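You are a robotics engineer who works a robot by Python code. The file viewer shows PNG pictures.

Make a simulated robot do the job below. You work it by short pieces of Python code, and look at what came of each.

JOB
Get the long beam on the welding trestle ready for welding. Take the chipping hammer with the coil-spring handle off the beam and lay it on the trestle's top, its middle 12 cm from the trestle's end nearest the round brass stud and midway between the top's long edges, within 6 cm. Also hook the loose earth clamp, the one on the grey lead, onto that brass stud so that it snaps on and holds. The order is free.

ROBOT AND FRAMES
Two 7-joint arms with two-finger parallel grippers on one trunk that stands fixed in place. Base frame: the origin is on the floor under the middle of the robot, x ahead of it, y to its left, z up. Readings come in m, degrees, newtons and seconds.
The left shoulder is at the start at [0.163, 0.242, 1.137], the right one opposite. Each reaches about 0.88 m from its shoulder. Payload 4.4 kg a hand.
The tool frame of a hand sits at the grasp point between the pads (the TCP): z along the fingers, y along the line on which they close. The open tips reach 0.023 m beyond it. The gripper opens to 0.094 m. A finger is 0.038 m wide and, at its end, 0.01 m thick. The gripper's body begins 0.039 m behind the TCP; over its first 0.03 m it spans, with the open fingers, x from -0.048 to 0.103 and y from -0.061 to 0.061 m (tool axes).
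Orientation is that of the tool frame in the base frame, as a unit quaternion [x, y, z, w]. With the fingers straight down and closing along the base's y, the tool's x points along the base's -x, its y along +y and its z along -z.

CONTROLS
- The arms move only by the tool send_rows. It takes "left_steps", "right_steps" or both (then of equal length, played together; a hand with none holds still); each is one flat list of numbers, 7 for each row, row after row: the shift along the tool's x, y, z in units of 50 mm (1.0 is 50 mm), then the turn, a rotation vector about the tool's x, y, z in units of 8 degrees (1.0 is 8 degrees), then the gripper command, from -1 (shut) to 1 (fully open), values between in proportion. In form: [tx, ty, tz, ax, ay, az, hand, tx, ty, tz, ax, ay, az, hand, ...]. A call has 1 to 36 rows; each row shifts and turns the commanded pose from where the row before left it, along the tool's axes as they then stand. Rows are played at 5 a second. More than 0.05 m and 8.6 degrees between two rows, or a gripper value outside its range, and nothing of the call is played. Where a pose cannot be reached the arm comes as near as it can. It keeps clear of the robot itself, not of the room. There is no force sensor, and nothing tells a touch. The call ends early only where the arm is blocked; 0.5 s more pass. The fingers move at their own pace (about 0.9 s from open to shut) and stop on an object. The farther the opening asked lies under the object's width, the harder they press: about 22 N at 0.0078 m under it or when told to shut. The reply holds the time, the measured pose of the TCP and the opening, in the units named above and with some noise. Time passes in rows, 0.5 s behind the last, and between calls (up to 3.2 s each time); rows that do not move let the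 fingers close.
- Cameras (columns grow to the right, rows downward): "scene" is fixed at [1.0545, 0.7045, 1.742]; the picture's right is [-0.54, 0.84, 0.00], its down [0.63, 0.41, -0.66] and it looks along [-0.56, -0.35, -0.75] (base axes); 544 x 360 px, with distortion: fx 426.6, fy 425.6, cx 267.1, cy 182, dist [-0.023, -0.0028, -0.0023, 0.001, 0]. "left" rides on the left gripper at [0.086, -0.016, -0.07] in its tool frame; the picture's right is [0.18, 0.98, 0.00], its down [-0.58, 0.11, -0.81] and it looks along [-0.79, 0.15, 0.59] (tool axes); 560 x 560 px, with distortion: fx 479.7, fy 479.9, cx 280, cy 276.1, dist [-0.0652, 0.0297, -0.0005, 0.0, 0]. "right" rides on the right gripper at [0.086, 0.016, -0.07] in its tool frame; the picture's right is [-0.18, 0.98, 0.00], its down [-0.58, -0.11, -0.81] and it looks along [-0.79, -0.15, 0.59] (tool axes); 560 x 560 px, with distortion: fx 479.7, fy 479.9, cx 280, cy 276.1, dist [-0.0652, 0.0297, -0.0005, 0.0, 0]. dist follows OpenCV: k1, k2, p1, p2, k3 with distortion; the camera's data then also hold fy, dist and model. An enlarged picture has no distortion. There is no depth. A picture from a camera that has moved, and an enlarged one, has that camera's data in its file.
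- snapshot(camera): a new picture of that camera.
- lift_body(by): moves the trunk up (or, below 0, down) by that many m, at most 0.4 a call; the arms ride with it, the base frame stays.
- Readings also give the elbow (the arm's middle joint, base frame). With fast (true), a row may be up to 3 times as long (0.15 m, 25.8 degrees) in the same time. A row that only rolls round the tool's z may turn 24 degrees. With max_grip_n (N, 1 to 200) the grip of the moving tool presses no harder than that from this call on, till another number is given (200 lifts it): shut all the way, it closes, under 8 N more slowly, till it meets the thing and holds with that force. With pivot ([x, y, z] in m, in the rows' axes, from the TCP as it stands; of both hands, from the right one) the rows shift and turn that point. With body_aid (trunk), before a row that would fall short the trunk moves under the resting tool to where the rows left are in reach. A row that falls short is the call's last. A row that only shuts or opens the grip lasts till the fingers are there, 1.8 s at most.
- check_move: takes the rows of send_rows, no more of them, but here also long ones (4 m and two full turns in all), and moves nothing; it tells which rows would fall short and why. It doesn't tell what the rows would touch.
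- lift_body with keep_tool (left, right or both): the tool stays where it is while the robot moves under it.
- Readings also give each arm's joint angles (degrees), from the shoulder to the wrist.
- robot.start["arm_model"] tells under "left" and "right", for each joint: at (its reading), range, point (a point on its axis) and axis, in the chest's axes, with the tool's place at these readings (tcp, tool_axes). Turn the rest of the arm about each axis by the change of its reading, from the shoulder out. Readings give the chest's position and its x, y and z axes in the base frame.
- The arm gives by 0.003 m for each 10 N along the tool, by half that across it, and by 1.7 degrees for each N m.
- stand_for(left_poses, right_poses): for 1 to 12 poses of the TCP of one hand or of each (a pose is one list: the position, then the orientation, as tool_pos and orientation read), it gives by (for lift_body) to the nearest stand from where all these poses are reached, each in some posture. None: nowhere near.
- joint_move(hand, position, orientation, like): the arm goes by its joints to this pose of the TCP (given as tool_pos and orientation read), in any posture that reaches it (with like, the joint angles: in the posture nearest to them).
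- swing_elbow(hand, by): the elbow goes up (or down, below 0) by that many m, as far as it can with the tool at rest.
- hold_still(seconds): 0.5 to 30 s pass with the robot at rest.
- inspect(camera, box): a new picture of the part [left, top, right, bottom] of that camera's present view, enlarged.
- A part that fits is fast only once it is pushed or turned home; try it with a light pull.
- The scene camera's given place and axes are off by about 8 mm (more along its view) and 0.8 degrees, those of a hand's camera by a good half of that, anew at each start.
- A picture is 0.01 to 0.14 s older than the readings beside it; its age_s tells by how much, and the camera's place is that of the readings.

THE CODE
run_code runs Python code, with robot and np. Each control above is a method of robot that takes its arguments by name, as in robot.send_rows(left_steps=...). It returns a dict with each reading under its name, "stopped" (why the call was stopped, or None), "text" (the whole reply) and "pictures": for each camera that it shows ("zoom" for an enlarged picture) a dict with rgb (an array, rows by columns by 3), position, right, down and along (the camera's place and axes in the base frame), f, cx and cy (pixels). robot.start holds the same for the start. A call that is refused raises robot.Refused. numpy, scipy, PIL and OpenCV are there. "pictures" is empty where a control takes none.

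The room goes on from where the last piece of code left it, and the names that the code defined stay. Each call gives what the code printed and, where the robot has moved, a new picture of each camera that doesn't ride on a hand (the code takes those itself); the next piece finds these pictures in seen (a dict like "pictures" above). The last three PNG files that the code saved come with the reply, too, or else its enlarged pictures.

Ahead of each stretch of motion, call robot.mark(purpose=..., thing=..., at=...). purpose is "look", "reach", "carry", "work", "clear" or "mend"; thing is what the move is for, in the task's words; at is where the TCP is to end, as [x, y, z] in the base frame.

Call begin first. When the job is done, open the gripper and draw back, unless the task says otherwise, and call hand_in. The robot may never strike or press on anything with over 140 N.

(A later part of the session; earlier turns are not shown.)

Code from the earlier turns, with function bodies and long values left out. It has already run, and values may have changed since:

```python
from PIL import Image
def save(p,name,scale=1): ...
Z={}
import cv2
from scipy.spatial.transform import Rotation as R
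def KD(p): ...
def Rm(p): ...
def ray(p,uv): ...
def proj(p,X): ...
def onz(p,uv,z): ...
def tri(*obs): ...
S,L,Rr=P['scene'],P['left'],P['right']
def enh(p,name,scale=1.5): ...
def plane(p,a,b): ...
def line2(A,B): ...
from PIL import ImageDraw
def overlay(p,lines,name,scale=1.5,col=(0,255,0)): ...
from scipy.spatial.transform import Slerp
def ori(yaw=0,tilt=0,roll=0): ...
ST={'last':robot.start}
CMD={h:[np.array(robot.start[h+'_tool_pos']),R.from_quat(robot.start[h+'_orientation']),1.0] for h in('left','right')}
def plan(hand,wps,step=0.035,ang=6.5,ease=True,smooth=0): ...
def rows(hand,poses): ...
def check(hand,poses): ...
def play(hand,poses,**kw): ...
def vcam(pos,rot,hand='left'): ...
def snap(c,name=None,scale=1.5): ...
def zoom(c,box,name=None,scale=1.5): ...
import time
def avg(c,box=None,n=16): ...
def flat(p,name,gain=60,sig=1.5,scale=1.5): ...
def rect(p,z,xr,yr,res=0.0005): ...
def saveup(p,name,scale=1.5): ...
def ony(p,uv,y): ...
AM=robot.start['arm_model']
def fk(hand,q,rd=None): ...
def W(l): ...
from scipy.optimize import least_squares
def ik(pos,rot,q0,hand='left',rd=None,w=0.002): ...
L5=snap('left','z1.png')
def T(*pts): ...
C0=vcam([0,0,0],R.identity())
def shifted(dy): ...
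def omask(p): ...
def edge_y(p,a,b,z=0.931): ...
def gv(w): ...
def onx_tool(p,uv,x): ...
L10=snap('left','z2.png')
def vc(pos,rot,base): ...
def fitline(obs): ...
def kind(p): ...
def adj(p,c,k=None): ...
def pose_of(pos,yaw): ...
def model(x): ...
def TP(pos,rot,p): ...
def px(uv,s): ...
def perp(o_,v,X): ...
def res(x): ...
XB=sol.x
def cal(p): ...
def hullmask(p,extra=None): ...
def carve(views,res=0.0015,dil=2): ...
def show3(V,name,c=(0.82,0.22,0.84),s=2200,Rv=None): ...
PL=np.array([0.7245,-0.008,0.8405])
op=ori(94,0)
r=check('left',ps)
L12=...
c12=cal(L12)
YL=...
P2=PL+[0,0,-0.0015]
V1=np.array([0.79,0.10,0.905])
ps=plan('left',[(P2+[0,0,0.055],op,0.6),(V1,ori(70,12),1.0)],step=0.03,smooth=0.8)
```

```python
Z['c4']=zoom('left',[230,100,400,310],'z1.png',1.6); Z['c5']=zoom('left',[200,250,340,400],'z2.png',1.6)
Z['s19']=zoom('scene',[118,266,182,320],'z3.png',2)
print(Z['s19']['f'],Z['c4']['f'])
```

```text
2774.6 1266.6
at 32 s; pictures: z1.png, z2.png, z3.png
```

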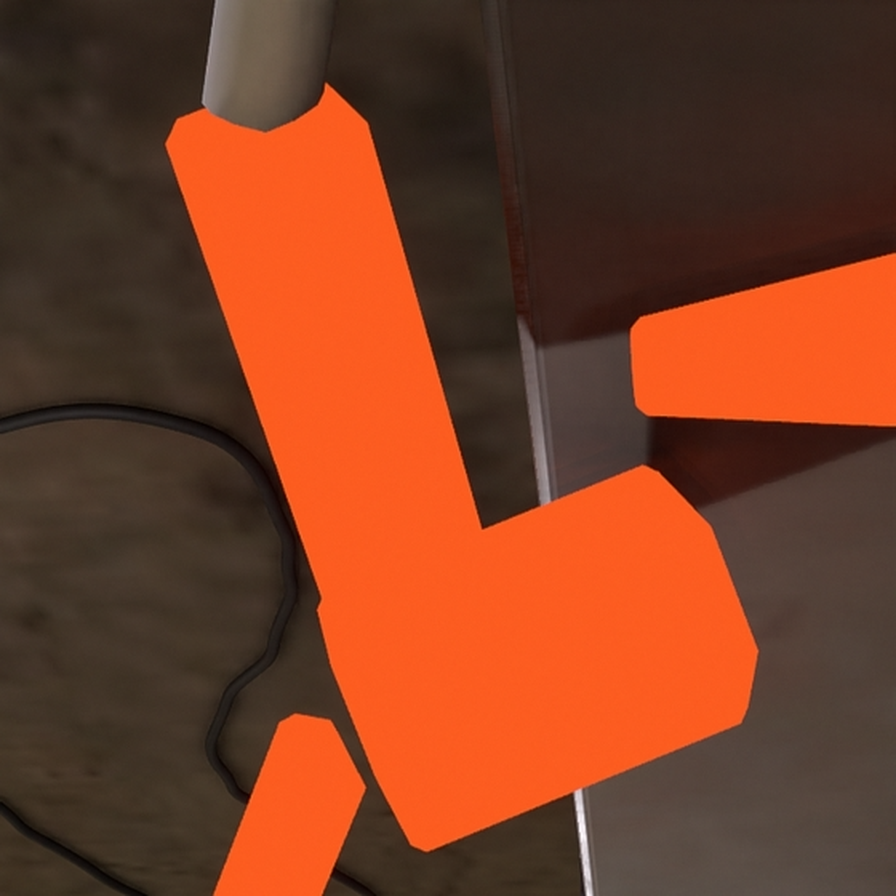

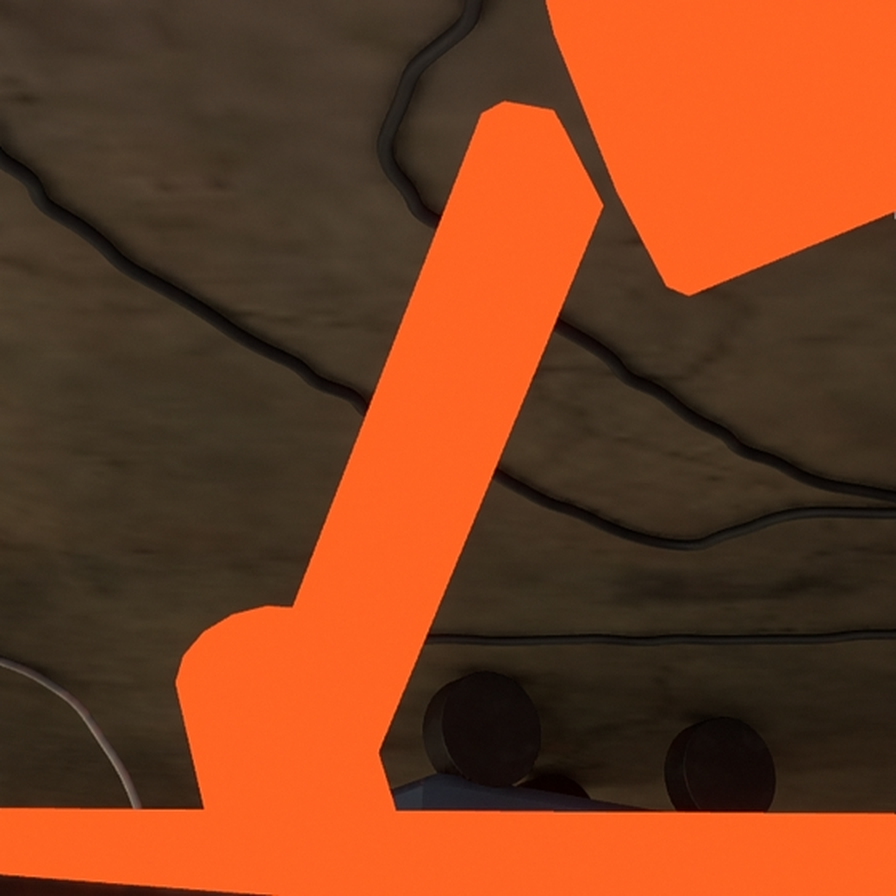

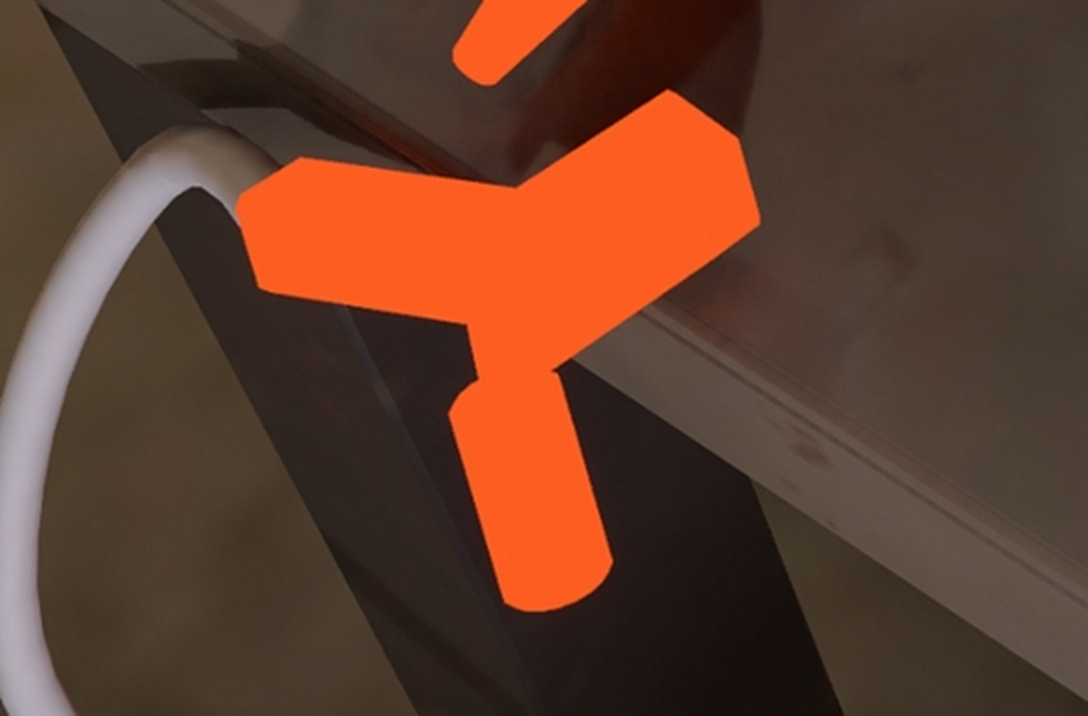

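```python
from scipy.spatial import ConvexHull
from scipy import ndimage as ndi
def contour(p,seed,excl=(),step=4,scale=1.0):
    m=omask(p).astype(np.uint8)
    for poly in excl:
        cv2.fillPoly(m,[np.round(np.array(poly)/scale).astype(np.int32)],0)
    ex=np.zeros_like(m)
    for poly in excl: cv2.fillPoly(ex,[np.round(np.array(poly)/scale).astype(np.int32)],1)
    ex[:2]=1;ex[-2:]=1;ex[:,:2]=1;ex[:,-2:]=1; ex=cv2.dilate(ex,np.ones((7,7),np.uint8))
    lab,n=ndi.label(m); keep=np.zeros_like(m)
    for s_ in seed: keep|=(lab==lab[int(s_[1]/scale),int(s_[0]/scale)]).astype(np.uint8)
    cs,_=cv2.findContours(keep,cv2.RETR_EXTERNAL,cv2.CHAIN_APPROX_NONE); pts=np.vstack([c[:,0] for c in cs])[::step]
    return pts[ex[pts[:,1],pts[:,0]]==0].astype(float)
VW=[]
def addview(p,*a,**k): VW.append((cal(p),contour(p,*a,**k)))
addview(Z['s19'],[(540,260)],scale=2,step=3)
addview(Z['c1'],[(520,420)],scale=1.5)
addview(Z['c2'],[(350,300)],[[(655,0),(840,0),(840,840),(380,840),(436,800),(486,520),(568,205),(625,195)]],scale=1.5,step=6)
addview(Z['r1'],[(300,285)],[[(455,45),(560,20),(560,560),(380,560),(388,440),(402,370),(414,280),(430,170)]],step=3)
addview(Z['c4'],[(500,650),(300,800)],[[(195,60),(335,60),(322,105),(265,140),(198,110)]],scale=1.6)
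addview(Z['c5'],[(420,400)],[[(0,803),(896,806),(896,896),(0,896)]],scale=1.6,step=6)
def pj(p,X):
    Xc=(X-p['position'])@Rm(p).T; return Xc[:,:2]/Xc[:,2:]*p['f']+[p['cx'],p['cy']],Xc[:,2].mean()
def prism(n,r,l,b=0,ph=0):
    a=ph+np.arange(n)*2*np.pi/n; ring=lambda r,z:np.c_[r*np.cos(a),r*np.sin(a),np.full(n,z)]
    return np.vstack([ring(r-b,-l/2),ring(r,-l/2+b),ring(r,l/2-b),ring(r-b,l/2)])
def box(a,b,c,bv=0.001):
    s=np.array([[i,j,k] for i in(-1,1) for j in(-1,1) for k in(-1,1)]); h=np.array([a,b,c])/2
    return np.vstack([s*(h-bv*(1-np.eye(3)[i])) for i in range(3)])
def frame(d,ph=0):
    d=np.array(d,float); d/=np.linalg.norm(d); a=np.cross([0,0,1],d); a/=np.linalg.norm(a); return (R.from_matrix(np.c_[a,np.cross(d,a),d])*R.from_euler('z',ph)).as_rotvec()
def parts(x,types):
    out=[]
    for i,t in enumerate(types):
        y=x[9*i:9*i+9]
        Vt=box(*np.abs(y[6:9])) if t=='box' else prism(t,abs(y[6])/2,abs(y[8]),0.001)*[1,1,1]
        out.append(R.from_rotvec(y[3:6]).apply(Vt)+y[:3])
    return out
def sd(hullpts,pts):
    h=ConvexHull(hullpts); return (pts@h.equations[:,:2].T+h.equations[:,2]).max(1)
def silres(x,types,views=None):
    out=[]; PS=parts(x,types)
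    for p,pts in (views or VW):
        D=[]
        for Vt in PS:
            uv,z=pj(p,Vt); D.append((sd(uv,pts)+0.5)*z/p['f'])
        out.append(np.min(D,0)*1000)
    return np.concatenate(out)
def init(pb,pa,pr):
    return np.r_[[0.79,0.223,0.832],frame([0.98,0.07,0.15],pb),0.033,0.033,0.052, [0.81,0.185,0.82],frame([-0.08,-0.93,-0.35],pa),0.018,0.018,0.07,
      [0.835,0.25,0.86],frame([0.44,0.65,0.62],pr),0.012,0.014,0.075, [0.855,0.28,0.885],frame([0.6,0.5,0.1]),0.018,0.018,0.025]
best=[]
rng=np.random.default_rng(0)
t=time.time()
for tb in (6,'box'):
  for k in range(4):
    types=[tb,'box','box',16]; x0=init(*rng.uniform(0,1.57,3)); x0[30:33]=frame([[0.6,0.5,0.1],[0.7,0.3,-0.4],[0.2,0.6,0.6],[0.6,0.7,-0.3]][k])
    s=least_squares(lambda x:np.r_[silres(x,types),(x-x0)*3],x0,loss='soft_l1',f_scale=0.7,x_scale=np.tile([.01]*3+[.3]*3+[.01]*3,4),max_nfev=40)
    best.append((s.cost,types,s.x)); print(tb,k,round(s.cost,1),time.time()-t)
best.sort(key=lambda a:a[0]); _,types,XC=best[0]
def report(x,types):
    for i,t in enumerate(types):
        y=x[9*i:9*i+9]; print(t,'c',y[:3],'size',y[6:9],'axes',R.from_rotvec(y[3:6]).as_matrix().T.round(2).tolist())
report(XC,types)
def showfit(x,types,name,views=None):
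    ims=[]
    for p,pts in (views or VW):
        im=Image.fromarray(np.asarray(p['rgb']).astype(np.uint8)); d=ImageDraw.Draw(im)
        for Vt in parts(x,types):
            uv,_=pj(p,Vt); h=ConvexHull(uv); q=[tuple(uv[i]) for i in h.vertices]; d.line(q+q[:1],fill=(0,255,255),width=1)
        c=Image.new('RGB',(560,560)); c.paste(im,(0,0)); ims.append(np.array(c))
    while len(ims)%3: ims.append(np.zeros_like(ims[0]))
    Image.fromarray(np.vstack([np.hstack(ims[i:i+3]) for i in range(0,len(ims),3)])).save(name)
showfit(XC,types,'z1.png')
```

```text
6 0 560.0 10.636516094207764
6 1 634.6 20.82642698287964
6 2 630.6 30.569851875305176
6 3 659.9 39.612109422683716
box 0 720.0 50.41400408744812
box 1 319.3 62.20383429527283
box 2 551.9 72.91122531890869
box 3 948.7 82.55293488502502
box c [0.7849 0.2195 0.8326] size [0.0274 0.0217 0.046 ] axes [[-0.21, 0.84, 0.5], [-0.33, -0.54, 0.77], [0.92, -0.0, 0.4]]
box c [0.8021 0.1802 0.8205] size [0.0148 0.018  0.0637] axes [[-0.1, -0.46, 0.88], [-0.98, -0.1, -0.16], [0.16, -0.88, -0.44]]
box c [0.8238 0.2406 0.8623] size [0.0144 0.0081 0.0641] axes [[-0.3, -0.51, 0.81], [0.85, -0.52, -0.01], [0.42, 0.69, 0.59]]
16 c [0.8415 0.2735 0.8914] size [0.0374 0.018  0.0134] axes [[0.5, 0.83, -0.27], [-0.04, 0.33, 0.94], [0.87, -0.46, 0.2]]
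at 32 s; pictures: z1.png
```

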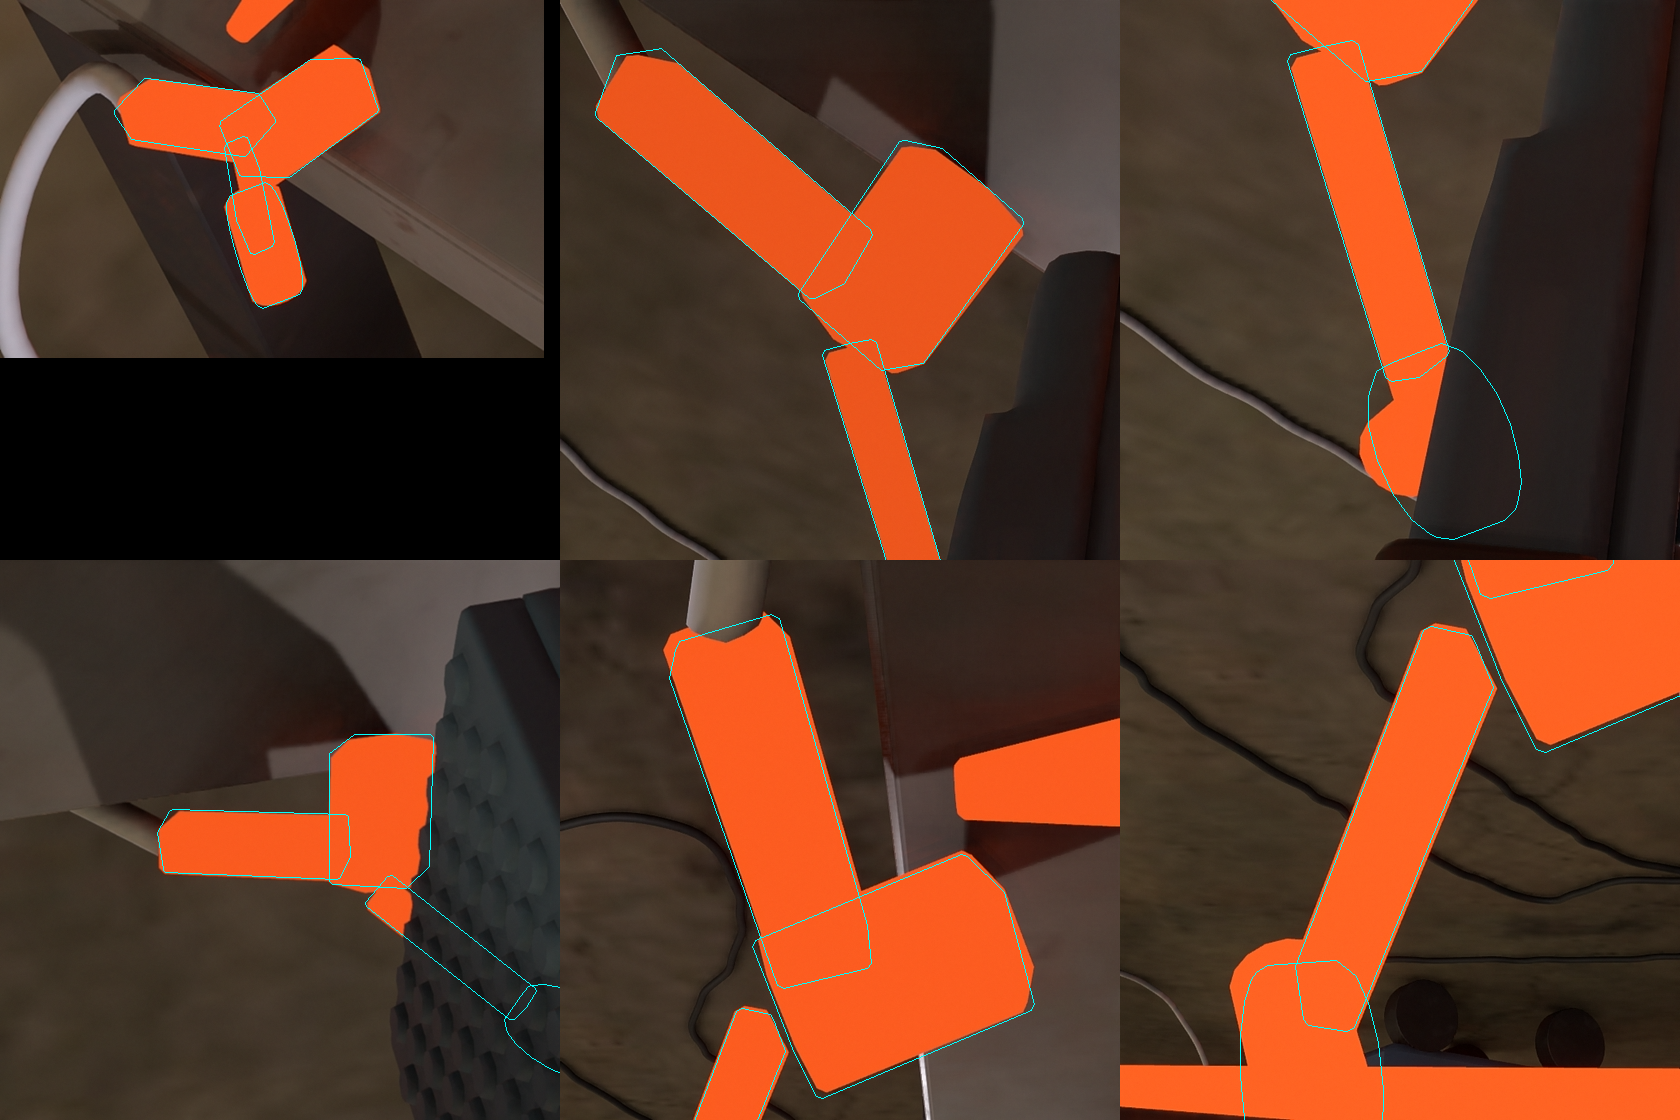

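```python
def cparts(y,nb=6,na='box'):
    Rc=R.from_rotvec(y[3:6]); t=y[:3]   # clamp frame: X=u (lead->bar), Y=n, Z=body axis; origin body centre
    rb,lb,ph,bv, az,aw,ah,a0,a1, rx,rz,ra,rl,rw,rh, kx,ky,kz,kr,kl, ay,ry,aang=y[6:29]
    B=prism(nb,rb,lb,abs(bv),ph)
    if na=='box': A=box(a1-a0,aw,ah,0.0015)
    else: A=prism(na,aw/2,a1-a0,0.001,ah*100)[:,[2,0,1]]
    A=R.from_euler('y',aang).apply(A)+[(a0+a1)/2,ay,az]
    Rd=R.from_euler('y',-ra).apply(box(rl,rw,rh,0.001)+[rl/2,0,0])+[rx,ry,rz]
    K=prism(16,kr,kl,0.0005)[:,[0,2,1]]+[kx,ky,kz]
    return [Rc.apply(Q)+t for Q in (B,A,Rd,K)]
GRP=[0,1,1,2,3,3]
def silres2(PS,offs,views,grp):
    out=[]
    for (p,pts),g in zip(views,grp):
        D=[]
        for Vt in PS:
            Xc=(Vt-p['position'])@Rm_c(p).T; Xc[:,:2]+=offs[g]; uv=Xc[:,:2]/Xc[:,2:]*p['f']+[p['cx'],p['cy']]
            D.append((sd(uv,pts)+0.5)*Xc[:,2].mean()/p['f'])
        out.append(np.min(D,0)*1000)
    return np.concatenate(out)
def Rm_c(p):
    if 'M' not in p: p['M']=Rm(p)
    return p['M']
u=np.array([-0.16,0.88,0.44]); v=np.array([0.92,0,0.4]); v/=np.linalg.norm(v); u-=v*(u@v); u/=np.linalg.norm(u); n=np.cross(v,u)
rv=R.from_matrix(np.c_[u,n,v]).as_rotvec()
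sc=np.r_[[.01]*3,[.3]*3,.01,.01,.5,.003,[.01]*5,.01,.01,.3,[.01]*3,[.01]*5,.01,.01,.3,[.003]*8]
fits=[]
for nb,na,ph in [(6,'box',0),(6,'box',0.52),(8,'box',0.39),(6,6,0),(6,6,0.52)]:
    y0=np.r_[0.785,0.2195,0.8326,rv,0.0155,0.047,ph,0.001, 0.012,0.017 if na=='box' else 0.02,0.017 if na=='box' else ph/100,-0.074,0.0, 0.003,0.028,0.66,0.075,0.014,0.008, 0.066,0,0.076,0.009,0.04,0,0,0,np.zeros(8)]
    f=lambda y:np.r_[silres2(cparts(y,nb,na),y[29:].reshape(4,2),VW,GRP),y[29:]/0.0007,(y-y0)/sc*0.3]
    s=least_squares(f,y0,loss='soft_l1',f_scale=0.5,x_scale=sc,max_nfev=40); fits.append((s.cost,nb,na,s.x)); print(nb,na,ph,round(s.cost,1))
fits.sort(key=lambda a:a[0]); _,nb,na,YC=fits[0]
names='rb,lb,ph,bv,az,aw,ah,a0,a1,rx,rz,ra,rl,rw,rh,kx,ky,kz,kr,kl,ay,ry,aang'.split(',')
print(YC[:3],R.from_rotvec(YC[3:6]).as_matrix().T); print({k:round(float(a),4) for k,a in zip(names,YC[6:29])},YC[29:])
def showfit2(PS,offs,name,views,grp):
    ims=[]
    for (p,pts),g in zip(views,grp):
        im=Image.fromarray(np.asarray(p['rgb']).astype(np.uint8)); d=ImageDraw.Draw(im)
        for Vt in PS:
            Xc=(Vt-p['position'])@Rm_c(p).T; Xc[:,:2]+=offs[g]; uv=Xc[:,:2]/Xc[:,2:]*p['f']+[p['cx'],p['cy']]
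            h=ConvexHull(uv); q=[tuple(uv[i]) for i in h.vertices]; d.line(q+q[:1],fill=(0,255,255),width=1)
        c=Image.new('RGB',(560,560)); c.paste(im,(0,0)); ims.append(np.array(c))
    while len(ims)%3: ims.append(np.zeros_like(ims[0]))
    Image.fromarray(np.vstack([np.hstack(ims[i:i+3]) for i in range(0,len(ims),3)])).save(name)
showfit2(cparts(YC,nb,na),YC[29:].reshape(4,2),'z1.png',VW,GRP)
```

```text
6 box 0 24.2
6 box 0.52 24.1
8 box 0.39 53.9
6 6 0 73.2
6 6 0.52 72.8
[0.7847 0.2188 0.8331] [[-0.1574  0.887   0.4341]
 [-0.3717 -0.4605  0.8061]
 [ 0.9149 -0.0345  0.4022]]
{'rb': 0.0169, 'lb': 0.045, 'ph': 0.5158, 'bv': 0.0018, 'az': 0.0124, 'aw': 0.0191, 'ah': 0.0178, 'a0': -0.0748, 'a1': 0.0, 'rx': 0.0002, 'rz': 0.0276, 'ra': 0.6458, 'rl': 0.0735, 'rw': 0.016, 'rh': 0.0073, 'kx': 0.0604, 'ky': -0.0003, 'kz': 0.0719, 'kr': 0.009, 'kl': 0.0348, 'ay': -0.0003, 'ry': -0.0003, 'aang': -0.0003} [ 0.0015 -0.0002  0.0008  0.0008  0.0002  0.0004  0.0001 -0.0008]
at 32 s; pictures: z1.png
```

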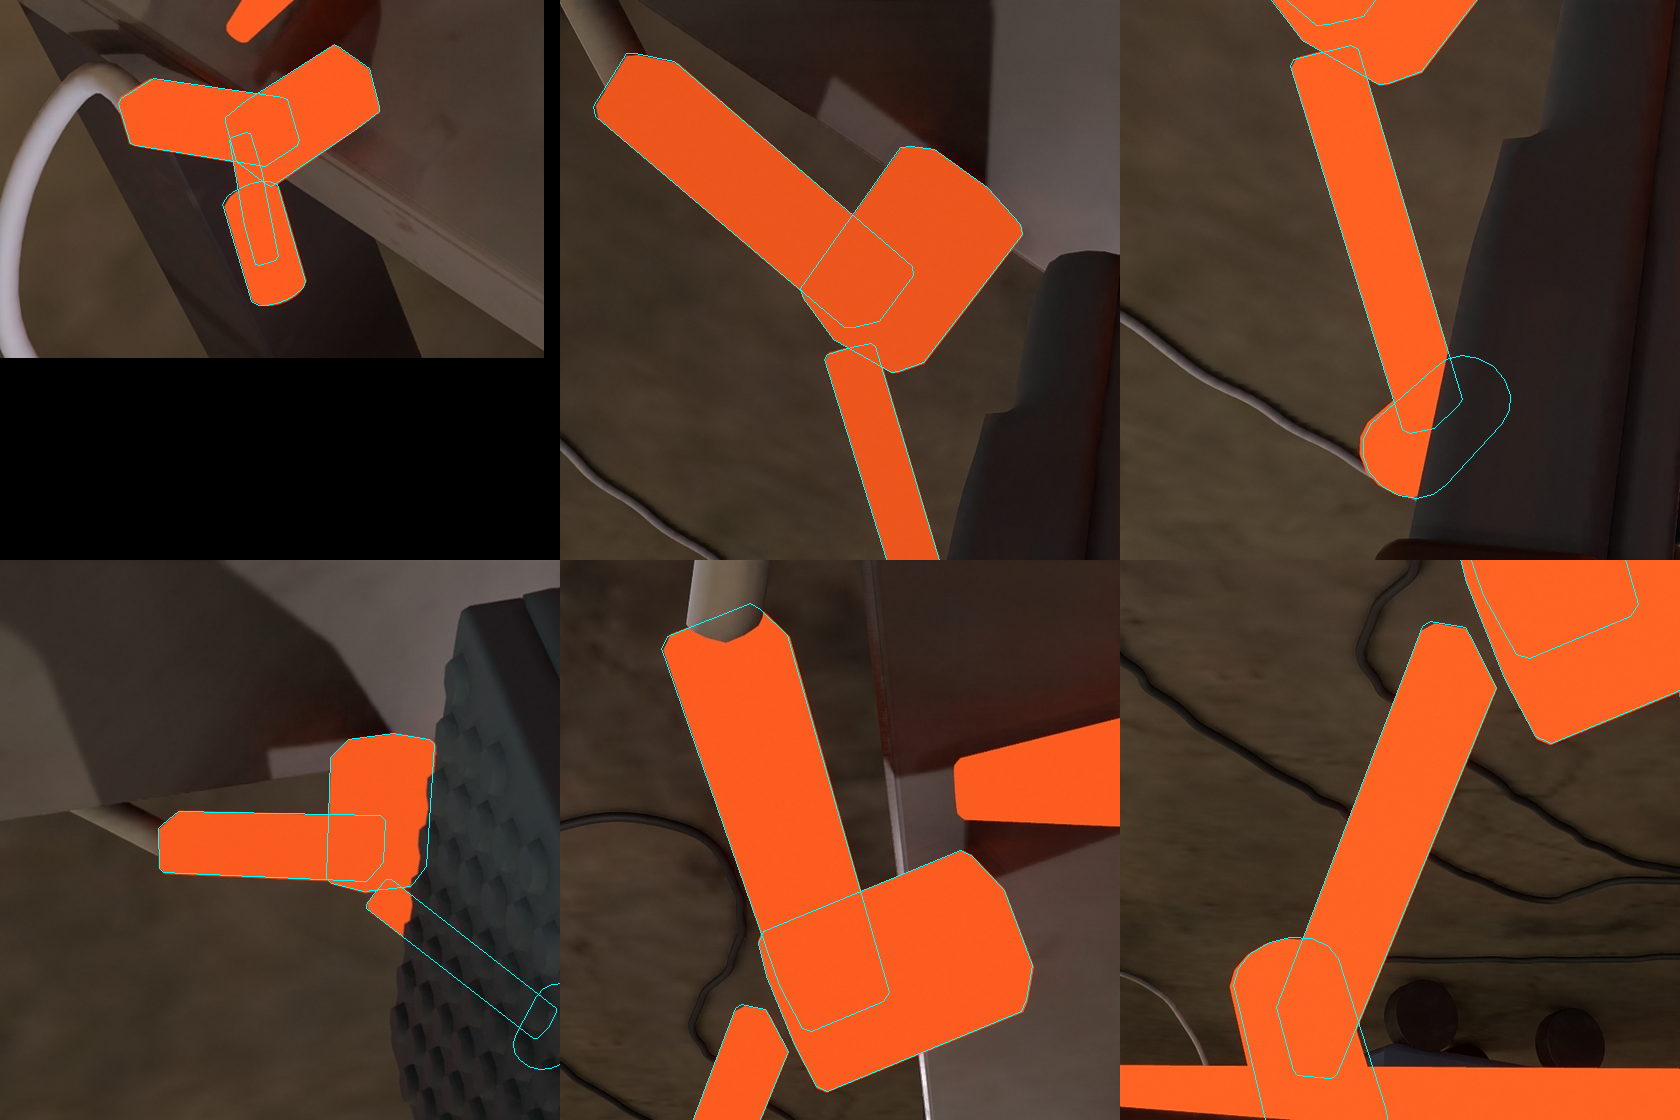

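```python
Rc=R.from_rotvec(YC[3:6]); tc=YC[:3].copy()
def grasp_in_clamp(X=-0.038,yt=-0.006,gam=0,Zc=0.0124):
    Rg=R.from_euler('z',-gam,degrees=True)*R.from_matrix(np.array([[-1,0,0],[0,0,-1],[0,-1,0]]).T)
    tip=np.array([X,yt,Zc]); return tip-Rg.apply([0,0,0.023]),Rg
gp,gR=grasp_in_clamp(gam=3)
GP,GR=tc+Rc.apply(gp),Rc*gR
print('grasp',GP,GR.as_matrix().T)
STUD=np.array([XB[27],XB[28],0.810])
def final(phi,lift):
    Rf=R.from_euler('z',phi,degrees=True); tf=STUD+[0,0,0.0225+lift]; return tf+Rf.apply(gp),Rf*gR
FP,FR=final(82,0); print('final',FP,FR.as_matrix().T)
print('rail corners',[FP+FR.apply([sx*0.027,0.052,-0.039]) for sx in(-1,1)])
print('chisel',tri((cal(Z['c4']),px((632,365),1.6)),(cal(Z['s19']),px((470,70),2))))
ch=tri((cal(Z['c4']),px((632,365),1.6)),(cal(Z['s19']),px((470,70),2)))[0]; print(GR.inv().apply(ch-GP))
for y in (0.15,0.16,0.17,0.18,0.19,0.2): print('edge',GR.inv().apply(np.array([0.783,y,0.810])-GP))
HV=GP-GR.apply([0,0,0.035])
mid=Slerp([0,1],R.concatenate([GR,FR]))
seq=W([(HV,GR,-0.5),(GP,GR,-0.5),(GP-GR.apply([0,0,0.04]),GR,-1),([0.75,0.23,0.91],mid(0.5),-1),(final(82,0.05)[0],FR,-1),(FP,FR,-1)])
check('left',seq)
q=np.array(ST['last']['left_joint angles'],float)
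for p_,r_,g_ in seq:
    q,e=ik(p_,r_,q); print(p_,np.round(q),round(e,3),fk('left',q)[0][3])
overlay(vc(HV,GR,L),[[tc+Rc.apply(a) for a in [(-0.075,0,0.0124),(0,0,0.0124),(0,0,-0.0225),(0,0,0.0276),(0.06,0,0.072)]]],'z1.png',1)
```

```text
grasp [0.7955 0.178  0.8358] [[ 0.1378 -0.9099 -0.3913]
 [-0.9149  0.0345 -0.4022]
 [ 0.3795  0.4134 -0.8277]]
final [0.6874 0.3151 0.8449] [[-0.1908 -0.9816  0.    ]
 [ 0.      0.     -1.    ]
 [ 0.9816 -0.1908 -0.    ]]
rail corners [array([0.6542, 0.3491, 0.7929]), array([0.6439, 0.2961, 0.7929])]
chisel (array([0.7711, 0.1712, 0.8241]), [0.0004, 0.0004])
[ 0.0074  0.0268 -0.0024]
edge [0.0338 0.0209 0.005 ]
edge [0.0247 0.0212 0.0092]
edge [0.0156 0.0216 0.0133]
edge [0.0065 0.0219 0.0174]
edge [-0.0026  0.0223  0.0216]
edge [-0.0117  0.0226  0.0257]
every row is in reach
[0.7823 0.1635 0.8648] [ 91.  44. -75.  82.  48. -89. 155.] 0.001 [0.5159 0.3673 1.0702]
[0.7955 0.178  0.8358] [ 89.  43. -76.  77.  46. -85. 153.] 0.0 [0.5138 0.3644 1.057 ]
[0.7804 0.1614 0.8689] [ 91.  44. -75.  82.  48. -90. 155.] 0.0 [0.5163 0.3674 1.0721]
[0.75 0.23 0.91] [ 79.  65. -70. 109.  16. -67. 170.] 0.001 [0.434  0.4977 1.0759]
[0.6874 0.3151 0.8949] [ 25.  53. -17. 112. -33. -24. 172.] 0.002 [0.2305 0.524  0.8957]
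[0.6874 0.3151 0.8449] [ 23.  44. -14. 106. -41. -17. 172.] 0.0 [0.212  0.4882 0.8546]
at 32 s; pictures: scene, z1.png
```

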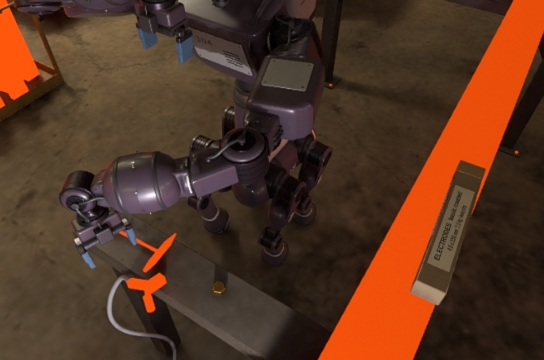

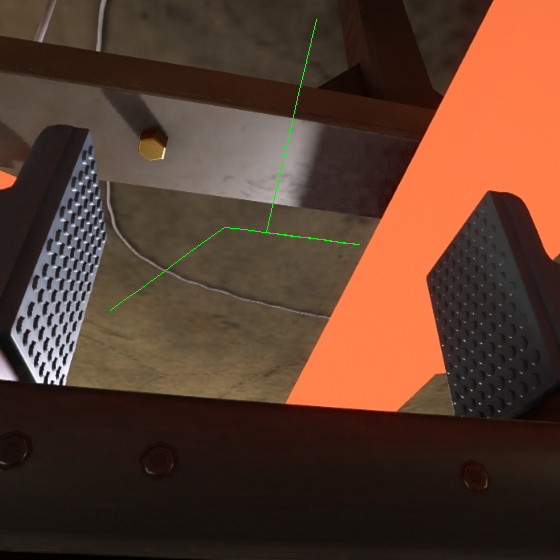

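```python
def ik_el(pos,rot,q0,el,wl=3):
    lo,hi=np.array(AM['left']['range']).T
    def f(q):
        pts,rr=fk('left',q); return np.r_[(pts[-1]-pos)*300,np.degrees((rr.inv()*rot).as_rotvec())*2,(pts[3]-el)*wl]
    s=least_squares(f,np.clip(q0,lo+1,hi-1),bounds=(lo,hi)); return s.x,np.linalg.norm(s.fun[:6])
Z180=R.from_euler('z',180,degrees=True)
for nm,fl in (('as is',R.identity()),('rolled',Z180)):
    print(nm)
    for el in ([0.5,0.35,1.25],[0.45,0.5,1.15],[0.3,0.56,1.0],[0.2,0.5,0.85]):
        for q0 in ([80,60,-70,100,0,-50,170 if nm=='as is' else 0],[40,60,-30,110,100,40,30 if nm=='as is' else -150]):
            q,e=ik_el(FP,FR*fl,np.array(q0,float),np.array(el)); print('  ',np.round(q),round(e,2),fk('left',q)[0][3])
seq2=[(p_,r_*Z180,g_) for p_,r_,g_ in seq]
m0=R.from_quat(ST['last']['left_orientation'])
pre=[(CMD['left'][0]+[0,0.02,0],ori(0,12),0)]
check('left',W(pre)+seq2)
q=np.array(ST['last']['left_joint angles'],float)
for p_,r_,g_ in W(pre)+seq2:
    q,e=ik(p_,r_,q); print(p_,np.round(q),round(e,3),fk('left',q)[0][3])
CL=lambda Rq,t:[[t+Rq.apply(a) for a in [(-0.075,0,0.0124),(0,0,0.0124),(0,0,-0.0225),(0,0,0.0276),(0.06,0,0.072)]]]
overlay(vc(HV,GR*Z180,L10),CL(Rc,tc),'z1.png',1)
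Rf=R.from_euler('z',82,degrees=True)
overlay(vc(final(82,0.03)[0],FR*Z180,L5),CL(Rf,STUD+[0,0,0.0525])+[[STUD+[0.0157*np.cos(a),0.0157*np.sin(a),0.0187] for a in np.linspace(0,2*np.pi,7)]],'z2.png',1)
overlay(vc(final(82,0.03)[0],FR,L5),CL(Rf,STUD+[0,0,0.0525])+[[STUD+[0.0157*np.cos(a),0.0157*np.sin(a),0.0187] for a in np.linspace(0,2*np.pi,7)]],'z3.png',1)
```

```text
as is
   [ 23.  44. -14. 106. -41. -17. 172.] 0.02 [0.212  0.4883 0.8547]
   [ 108.   60. -147.  106.  138.   83.   71.] 0.0 [0.4836 0.4464 1.1741]
   [ 23.  44. -14. 106. -41. -17. 172.] 0.02 [0.212  0.4883 0.8547]
   [  99.   68. -131.  107.  132.   75.   63.] 0.0 [0.4461 0.4946 1.1476]
   [ 23.  44. -14. 106. -41. -17. 172.] 0.01 [0.212  0.4883 0.8547]
   [ 44.  70. -55. 107. 123.  44.  35.] 0.0 [0.3031 0.5616 0.9975]
   [ 23.  44. -14. 106. -41. -17. 172.] 0.0 [0.2119 0.4882 0.8546]
   [ 23.  44. -15. 106. 139.  17.  -8.] 0.0 [0.2123 0.4889 0.8553]
rolled
   [ 108.   60. -147.  106.  -42.  -83.   71.] 0.0 [0.4836 0.4464 1.174 ]
   [ 108.   60. -147.  106.  138.   83. -109.] 0.0 [0.4836 0.4464 1.1741]
   [  99.   68. -131.  107.  -48.  -75.   63.] 0.0 [0.4461 0.4945 1.1475]
   [  99.   68. -131.  107.  132.   75. -117.] 0.0 [0.4461 0.4946 1.1476]
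   [ 44.  70. -55. 107. -57. -44.  35.] 0.0 [0.3032 0.5615 0.9974]
   [  44.   70.  -55.  107.  123.   44. -145.] 0.0 [0.3031 0.5616 0.9975]
   [ 23.  44. -15. 106. -41. -17.  -8.] 0.0 [0.2123 0.4889 0.8553]
   [  25.   51.  -22.  106.  129.   22. -172.] 0.0 [0.228  0.5152 0.8849]
every row is in reach
[0.79  0.12  0.905] [ 95.  46. -72.  77.  75. -77.  54.] 0.001 [0.5202 0.3712 1.1028]
[0.7823 0.1635 0.8648] [105.  44. -98.  82.  61. -78. -17.] 0.001 [0.531  0.3493 1.1421]
[0.7955 0.178  0.8358] [102.  43. -98.  77.  60. -75. -19.] 0.0 [0.531  0.3465 1.1239]
[0.7804 0.1614 0.8689] [105.  45. -97.  82.  61. -79. -17.] 0.0 [0.531  0.3495 1.1448]
[0.75 0.23 0.91] [ 95.  67. -93. 109.  17. -64.   4.] 0.001 [0.4563 0.4833 1.1444]
[0.6874 0.3151 0.8949] [ 78.  80. -96. 113. -50. -59.  47.] 0.001 [0.3701 0.5564 1.1209]
[0.6874 0.3151 0.8449] [ 75.  75. -97. 107. -54. -61.  51.] 0.0 [0.3814 0.5449 1.0883]
at 32 s; pictures: scene, z1.png, z2.png, z3.png
```

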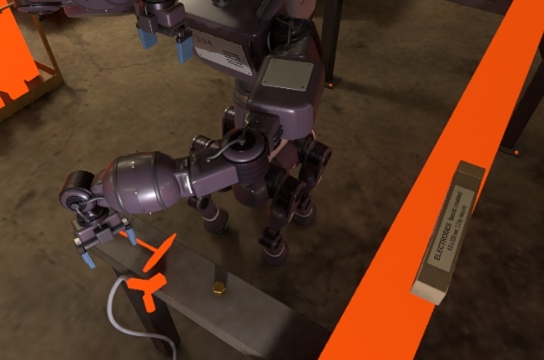

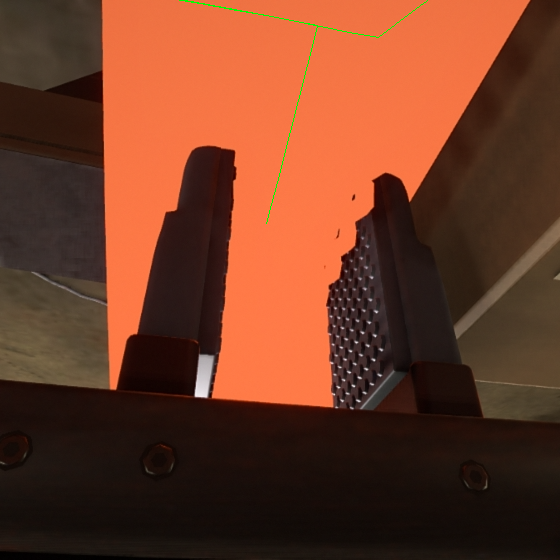

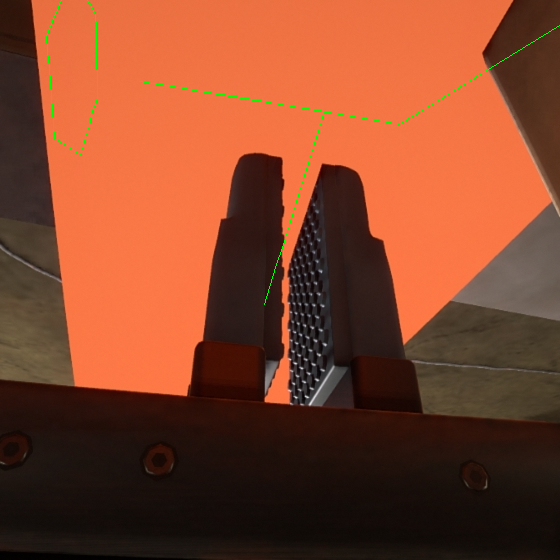

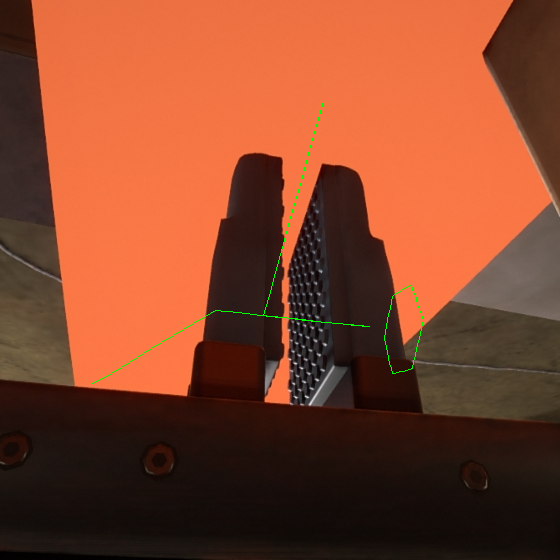

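```python
gp,gR=grasp_in_clamp(X=-0.0375,yt=-0.005,gam=2); gR=gR*Z180
GP,GR=tc+Rc.apply(gp),Rc*gR
HV=GP-GR.apply([0,0,0.03])
sl=Slerp([0,1],R.concatenate([CMD['left'][1],GR])); print(np.degrees((CMD['left'][1].inv()*GR).magnitude()))
ps=plan('left',[(GP-GR.apply([0,0,0.065]),sl(0.85),gv(0.03)),(HV,GR,gv(0.0225))],step=0.02,ang=8.2,smooth=1.0)
for p_,r_,g_ in ps[::2]+ps[-1:]:
    w=(g_+1)*0.047; tips=np.array([p_+r_.apply([a,b*(w/2+0.01),0.023]) for a in(-.019,.019) for b in(-1,1)]); print(p_,round(tips[:,2].min(),3),Rc.inv().apply(tips-tc)[:,1].min().round(3),p_+r_.apply([0.095,-0.016,-0.058]))
r=check('left',ps)
if 'every row' in r['text']:
    robot.mark(purpose='reach',thing='earth clamp on the grey lead',at=[float(x) for x in GP])
    play('left',ps)
    L14=snap('left','z1.png'); Z['s20']=zoom('scene',[100,235,200,320],'z2.png',2)
```

```text
155.7592144557789
[0.7896 0.101  0.9047] 0.877 0.072 [ 0.7647 -0.0026  0.9407]
[0.7876 0.1062 0.9031] 0.871 0.072 [0.7427 0.0082 0.9353]
[0.7852 0.1123 0.9013] 0.865 0.073 [0.7184 0.0269 0.9312]
[0.7828 0.1185 0.8994] 0.86 0.072 [0.6982 0.051  0.9299]
[0.7804 0.1246 0.8976] 0.858 0.067 [0.6833 0.0789 0.9312]
[0.778  0.1308 0.8957] 0.857 0.064 [0.675  0.109  0.9351]
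[0.7756 0.1369 0.8939] 0.856 0.061 [0.6735 0.1392 0.9409]
[0.7732 0.1431 0.892 ] 0.855 0.059 [0.6789 0.1677 0.9481]
[0.7721 0.1497 0.8882] 0.852 0.056 [0.6918 0.193  0.954 ]
[0.7792 0.1594 0.8714] 0.836 0.036 [0.718  0.2163 0.9466]
[0.7838 0.1647 0.8613] 0.826 0.024 [0.7336 0.2261 0.941 ]
[0.7838 0.1647 0.8613] 0.826 0.024 [0.7336 0.2261 0.941 ]
every row is in reach
stopped: None pos [0.7822 0.1653 0.8583] err [-0.0016  0.0006 -0.003 ] ang 0.16 w 0.0226 j [104.5, 43.7, -98.7, 80.9, 61.0, -78.1, -16.8] elbow [0.5322, 0.3463, 1.1408]
at 37 s; pictures: scene, z1.png, z2.png
```

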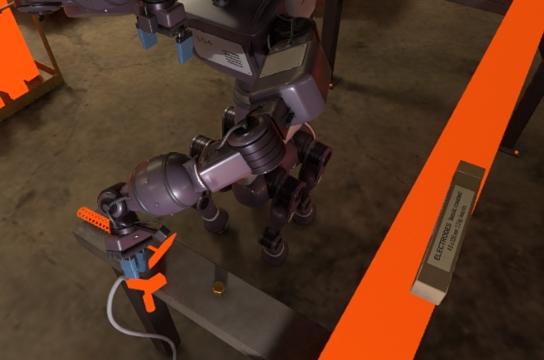

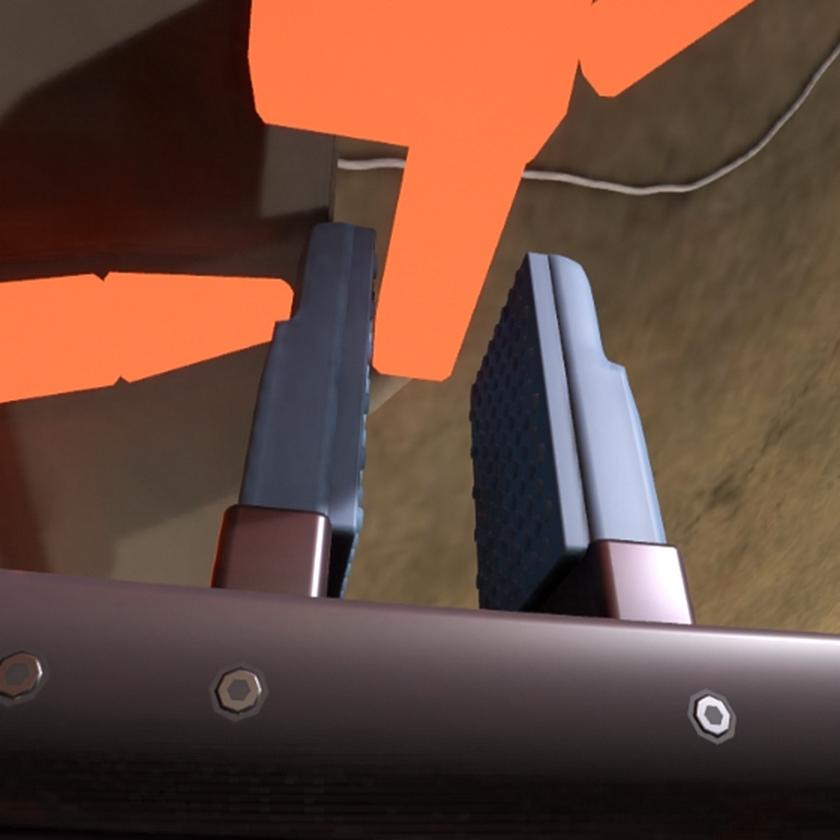

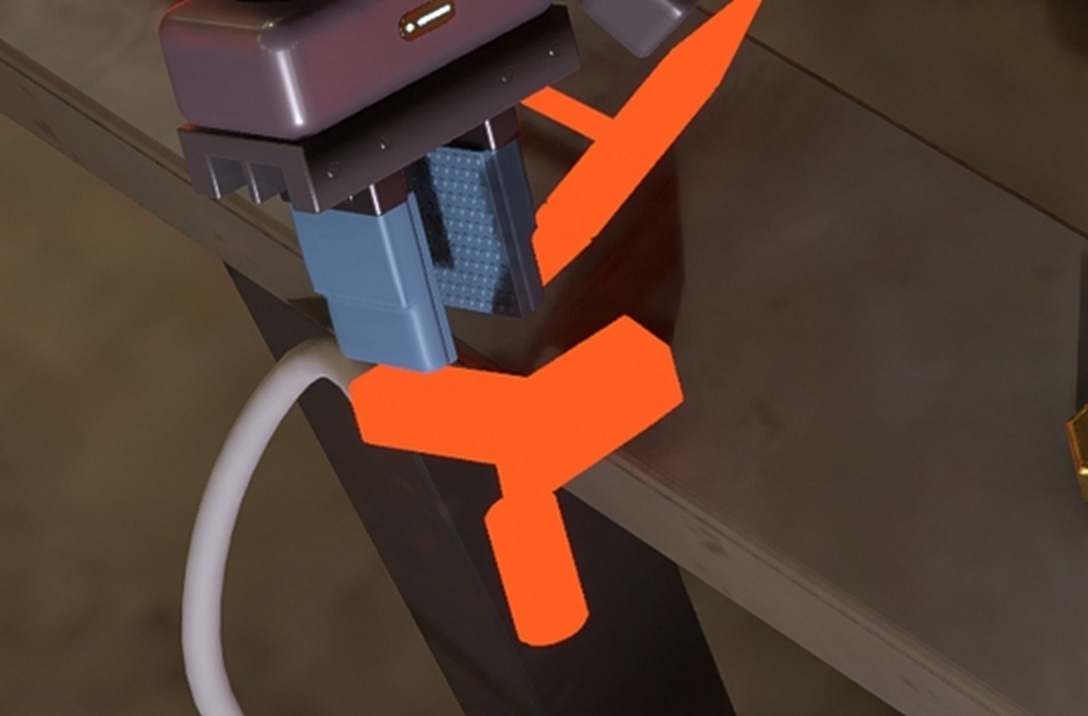

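```python
CT=adj(C0,XB,'left'); print(CT['position'],CT['along'])
def intool(p):
    q=dict(p); q.pop('M',None)
    for k in('position','right','down','along'): q[k]=CT[k]
    q['cal']=True; return q
Z['c6']=zoom('left',[140,0,440,300],'z1.png')
tp=np.array(ST['last']['left_tool_pos']); tr=R.from_quat(ST['last']['left_orientation'])
# mean of several readings of the camera's pose
cams=[cal(snap('left')) for i in range(6)]
Mt=Rm(CT); trs=R.from_matrix([Rm(c).T@Mt for c in cams]); tr=trs.mean(); tp=np.mean([c['position'] for c in cams],0)-tr.apply(CT['position']); print(tp,tr.as_quat())
pts6=contour(Z['c6'],[(500,150)],[[(300,400),(440,400),(440,700),(300,840),(0,840),(0,480),(300,480)]],scale=1.5)
def fitpose(y,views,prior=(0.002,0.03)):
    def f(d):
        yy=y.copy(); yy[:3]+=d[:3]; yy[3:6]=(R.from_rotvec(d[3:])*R.from_rotvec(y[3:6])).as_rotvec()
        return np.r_[silres2(cparts(yy),np.zeros((1,2)),views,[0]*len(views))/0.3/np.sqrt(10),d[:3]/prior[0],d[3:]/prior[1]]
    s=least_squares(f,np.zeros(6),loss='soft_l1',x_scale=[.001]*3+[.02]*3); d=s.x
    yy=y.copy(); yy[:3]+=d[:3]; yy[3:6]=(R.from_rotvec(d[3:])*R.from_rotvec(y[3:6])).as_rotvec(); return yy,d,np.sqrt(np.mean(s.fun[:-6]**2))*0.3*np.sqrt(10)
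yT=YC.copy(); yT[:3]=tr.inv().apply(tc-tp); yT[3:6]=(tr.inv()*Rc).as_rotvec()
v6=[(intool(Z['c6']),pts6)]
yT2,d,rms=fitpose(yT,v6); print(d,rms)
RcT=R.from_rotvec(yT2[3:6]); print(RcT.as_matrix().T)
for X in(-0.018,-0.056):
    print([yT2[:3]+RcT.apply([X,0.0095,z]) for z in (0.0035,0.0213)])
for y in (0.16,0.17,0.18,0.19): print('edge',tr.inv().apply(np.array([0.783,y,0.810])-tp))
print('chisel',tr.inv().apply(ch-tp), proj(cal(L14),ch)*1.5)
print('edge seen',[onz(cal(L14),px(uv,1.5),0.81) for uv in [(338,140),(335,220)]])
showfit2(cparts(yT2),np.zeros((1,2)),'z2.png',v6,[0])
```

```text
[ 0.09   -0.0178 -0.0652] [-0.79    0.1428  0.5963]
[0.7816 0.1655 0.8577] [ 0.6555  0.6934  0.2991 -0.0123]
[ 0.0016 -0.0011  0.0013 -0.0017 -0.0034  0.0033] 0.07062026238159061
[[ 0.9996 -0.0018 -0.0297]
 [-0.0297 -0.0034 -0.9996]
 [ 0.0017  1.     -0.0034]]
[array([ 0.0209, -0.0066,  0.0366]), array([0.0209, 0.0112, 0.0366])]
[array([-0.0171, -0.0065,  0.0378]), array([-0.0171,  0.0113,  0.0377])]
edge [-0.0247 -0.0175  0.0373]
edge [-0.0157 -0.0179  0.0416]
edge [-0.0067 -0.0183  0.0459]
edge [ 0.0023 -0.0187  0.0503]
chisel [-0.0072 -0.0233  0.0261] [[296.2748 320.0074]]
edge seen [array([0.7822, 0.2009, 0.81  ]), array([0.7829, 0.1859, 0.81  ])]
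at 37 s; pictures: z1.png, z2.png
```

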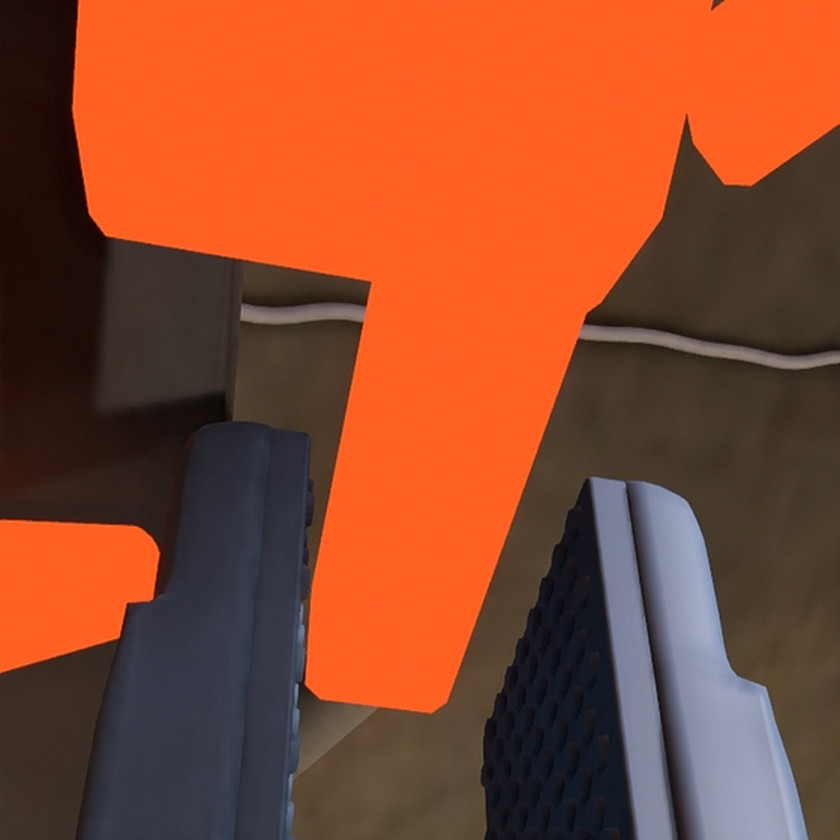

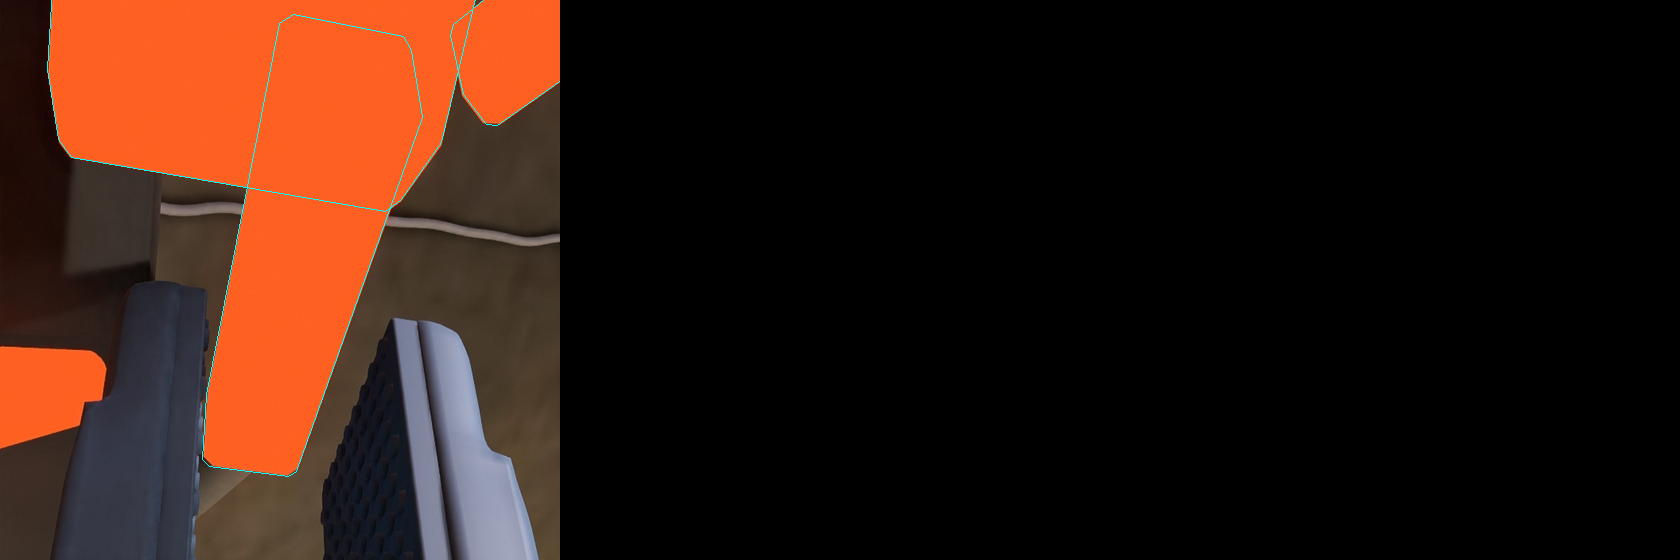

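```python
p0,r0,g0=CMD['left']
ps=[(p0+r0.apply([0,dy,dz]),r0,g0) for dy,dz in [(0.0027,0.003),(0.0027,0.008),(0.0027,0.014),(0.0027,0.020),(0.0027,0.025),(0.0027,0.028)]]
robot.mark(purpose='reach',thing='earth clamp on the grey lead',at=[float(x) for x in ps[-1][0]])
play('left',ps)
L15=snap('left','z1.png'); Z['c7']=zoom('left',[140,0,440,300]); Z['s21']=zoom('scene',[100,235,200,320],'z2.png',2)
yT3=yT2.copy(); yT3[:3]-=[0,0.0027,0.028]
v7=[(intool(Z['c7']),contour(Z['c7'],[(450,250)],[[(100,415),(760,415),(840,840),(0,840),(0,480),(100,480)]],scale=1.5))]
yT4,d,rms=fitpose(yT3,v7); print(d,rms); RcT=R.from_rotvec(yT4[3:6])
for X in(-0.018,-0.056): print([yT4[:3]+RcT.apply([X,0.0095,z]) for z in (0.0035,0.0213)])
showfit2(cparts(yT4),np.zeros((1,2)),'z3.png',v7,[0])
```

```text
stopped: None pos [0.7924 0.1728 0.8448] err [-0.0045 -0.0038  0.0054] ang 0.8 w 0.0228 j [102.6, 42.8, -98.4, 77.1, 60.9, -75.7, -19.2] elbow [0.5318, 0.3428, 1.1314]
[ 0.0002 -0.0001  0.009  -0.0082  0.0074  0.0034] 0.07555412474888716
[array([ 0.021 , -0.0096,  0.0178]), array([0.021 , 0.0082, 0.0176])]
[array([-0.0169, -0.0096,  0.0192]), array([-0.017 ,  0.0082,  0.019 ])]
at 38 s; pictures: scene, z1.png, z2.png, z3.png
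```

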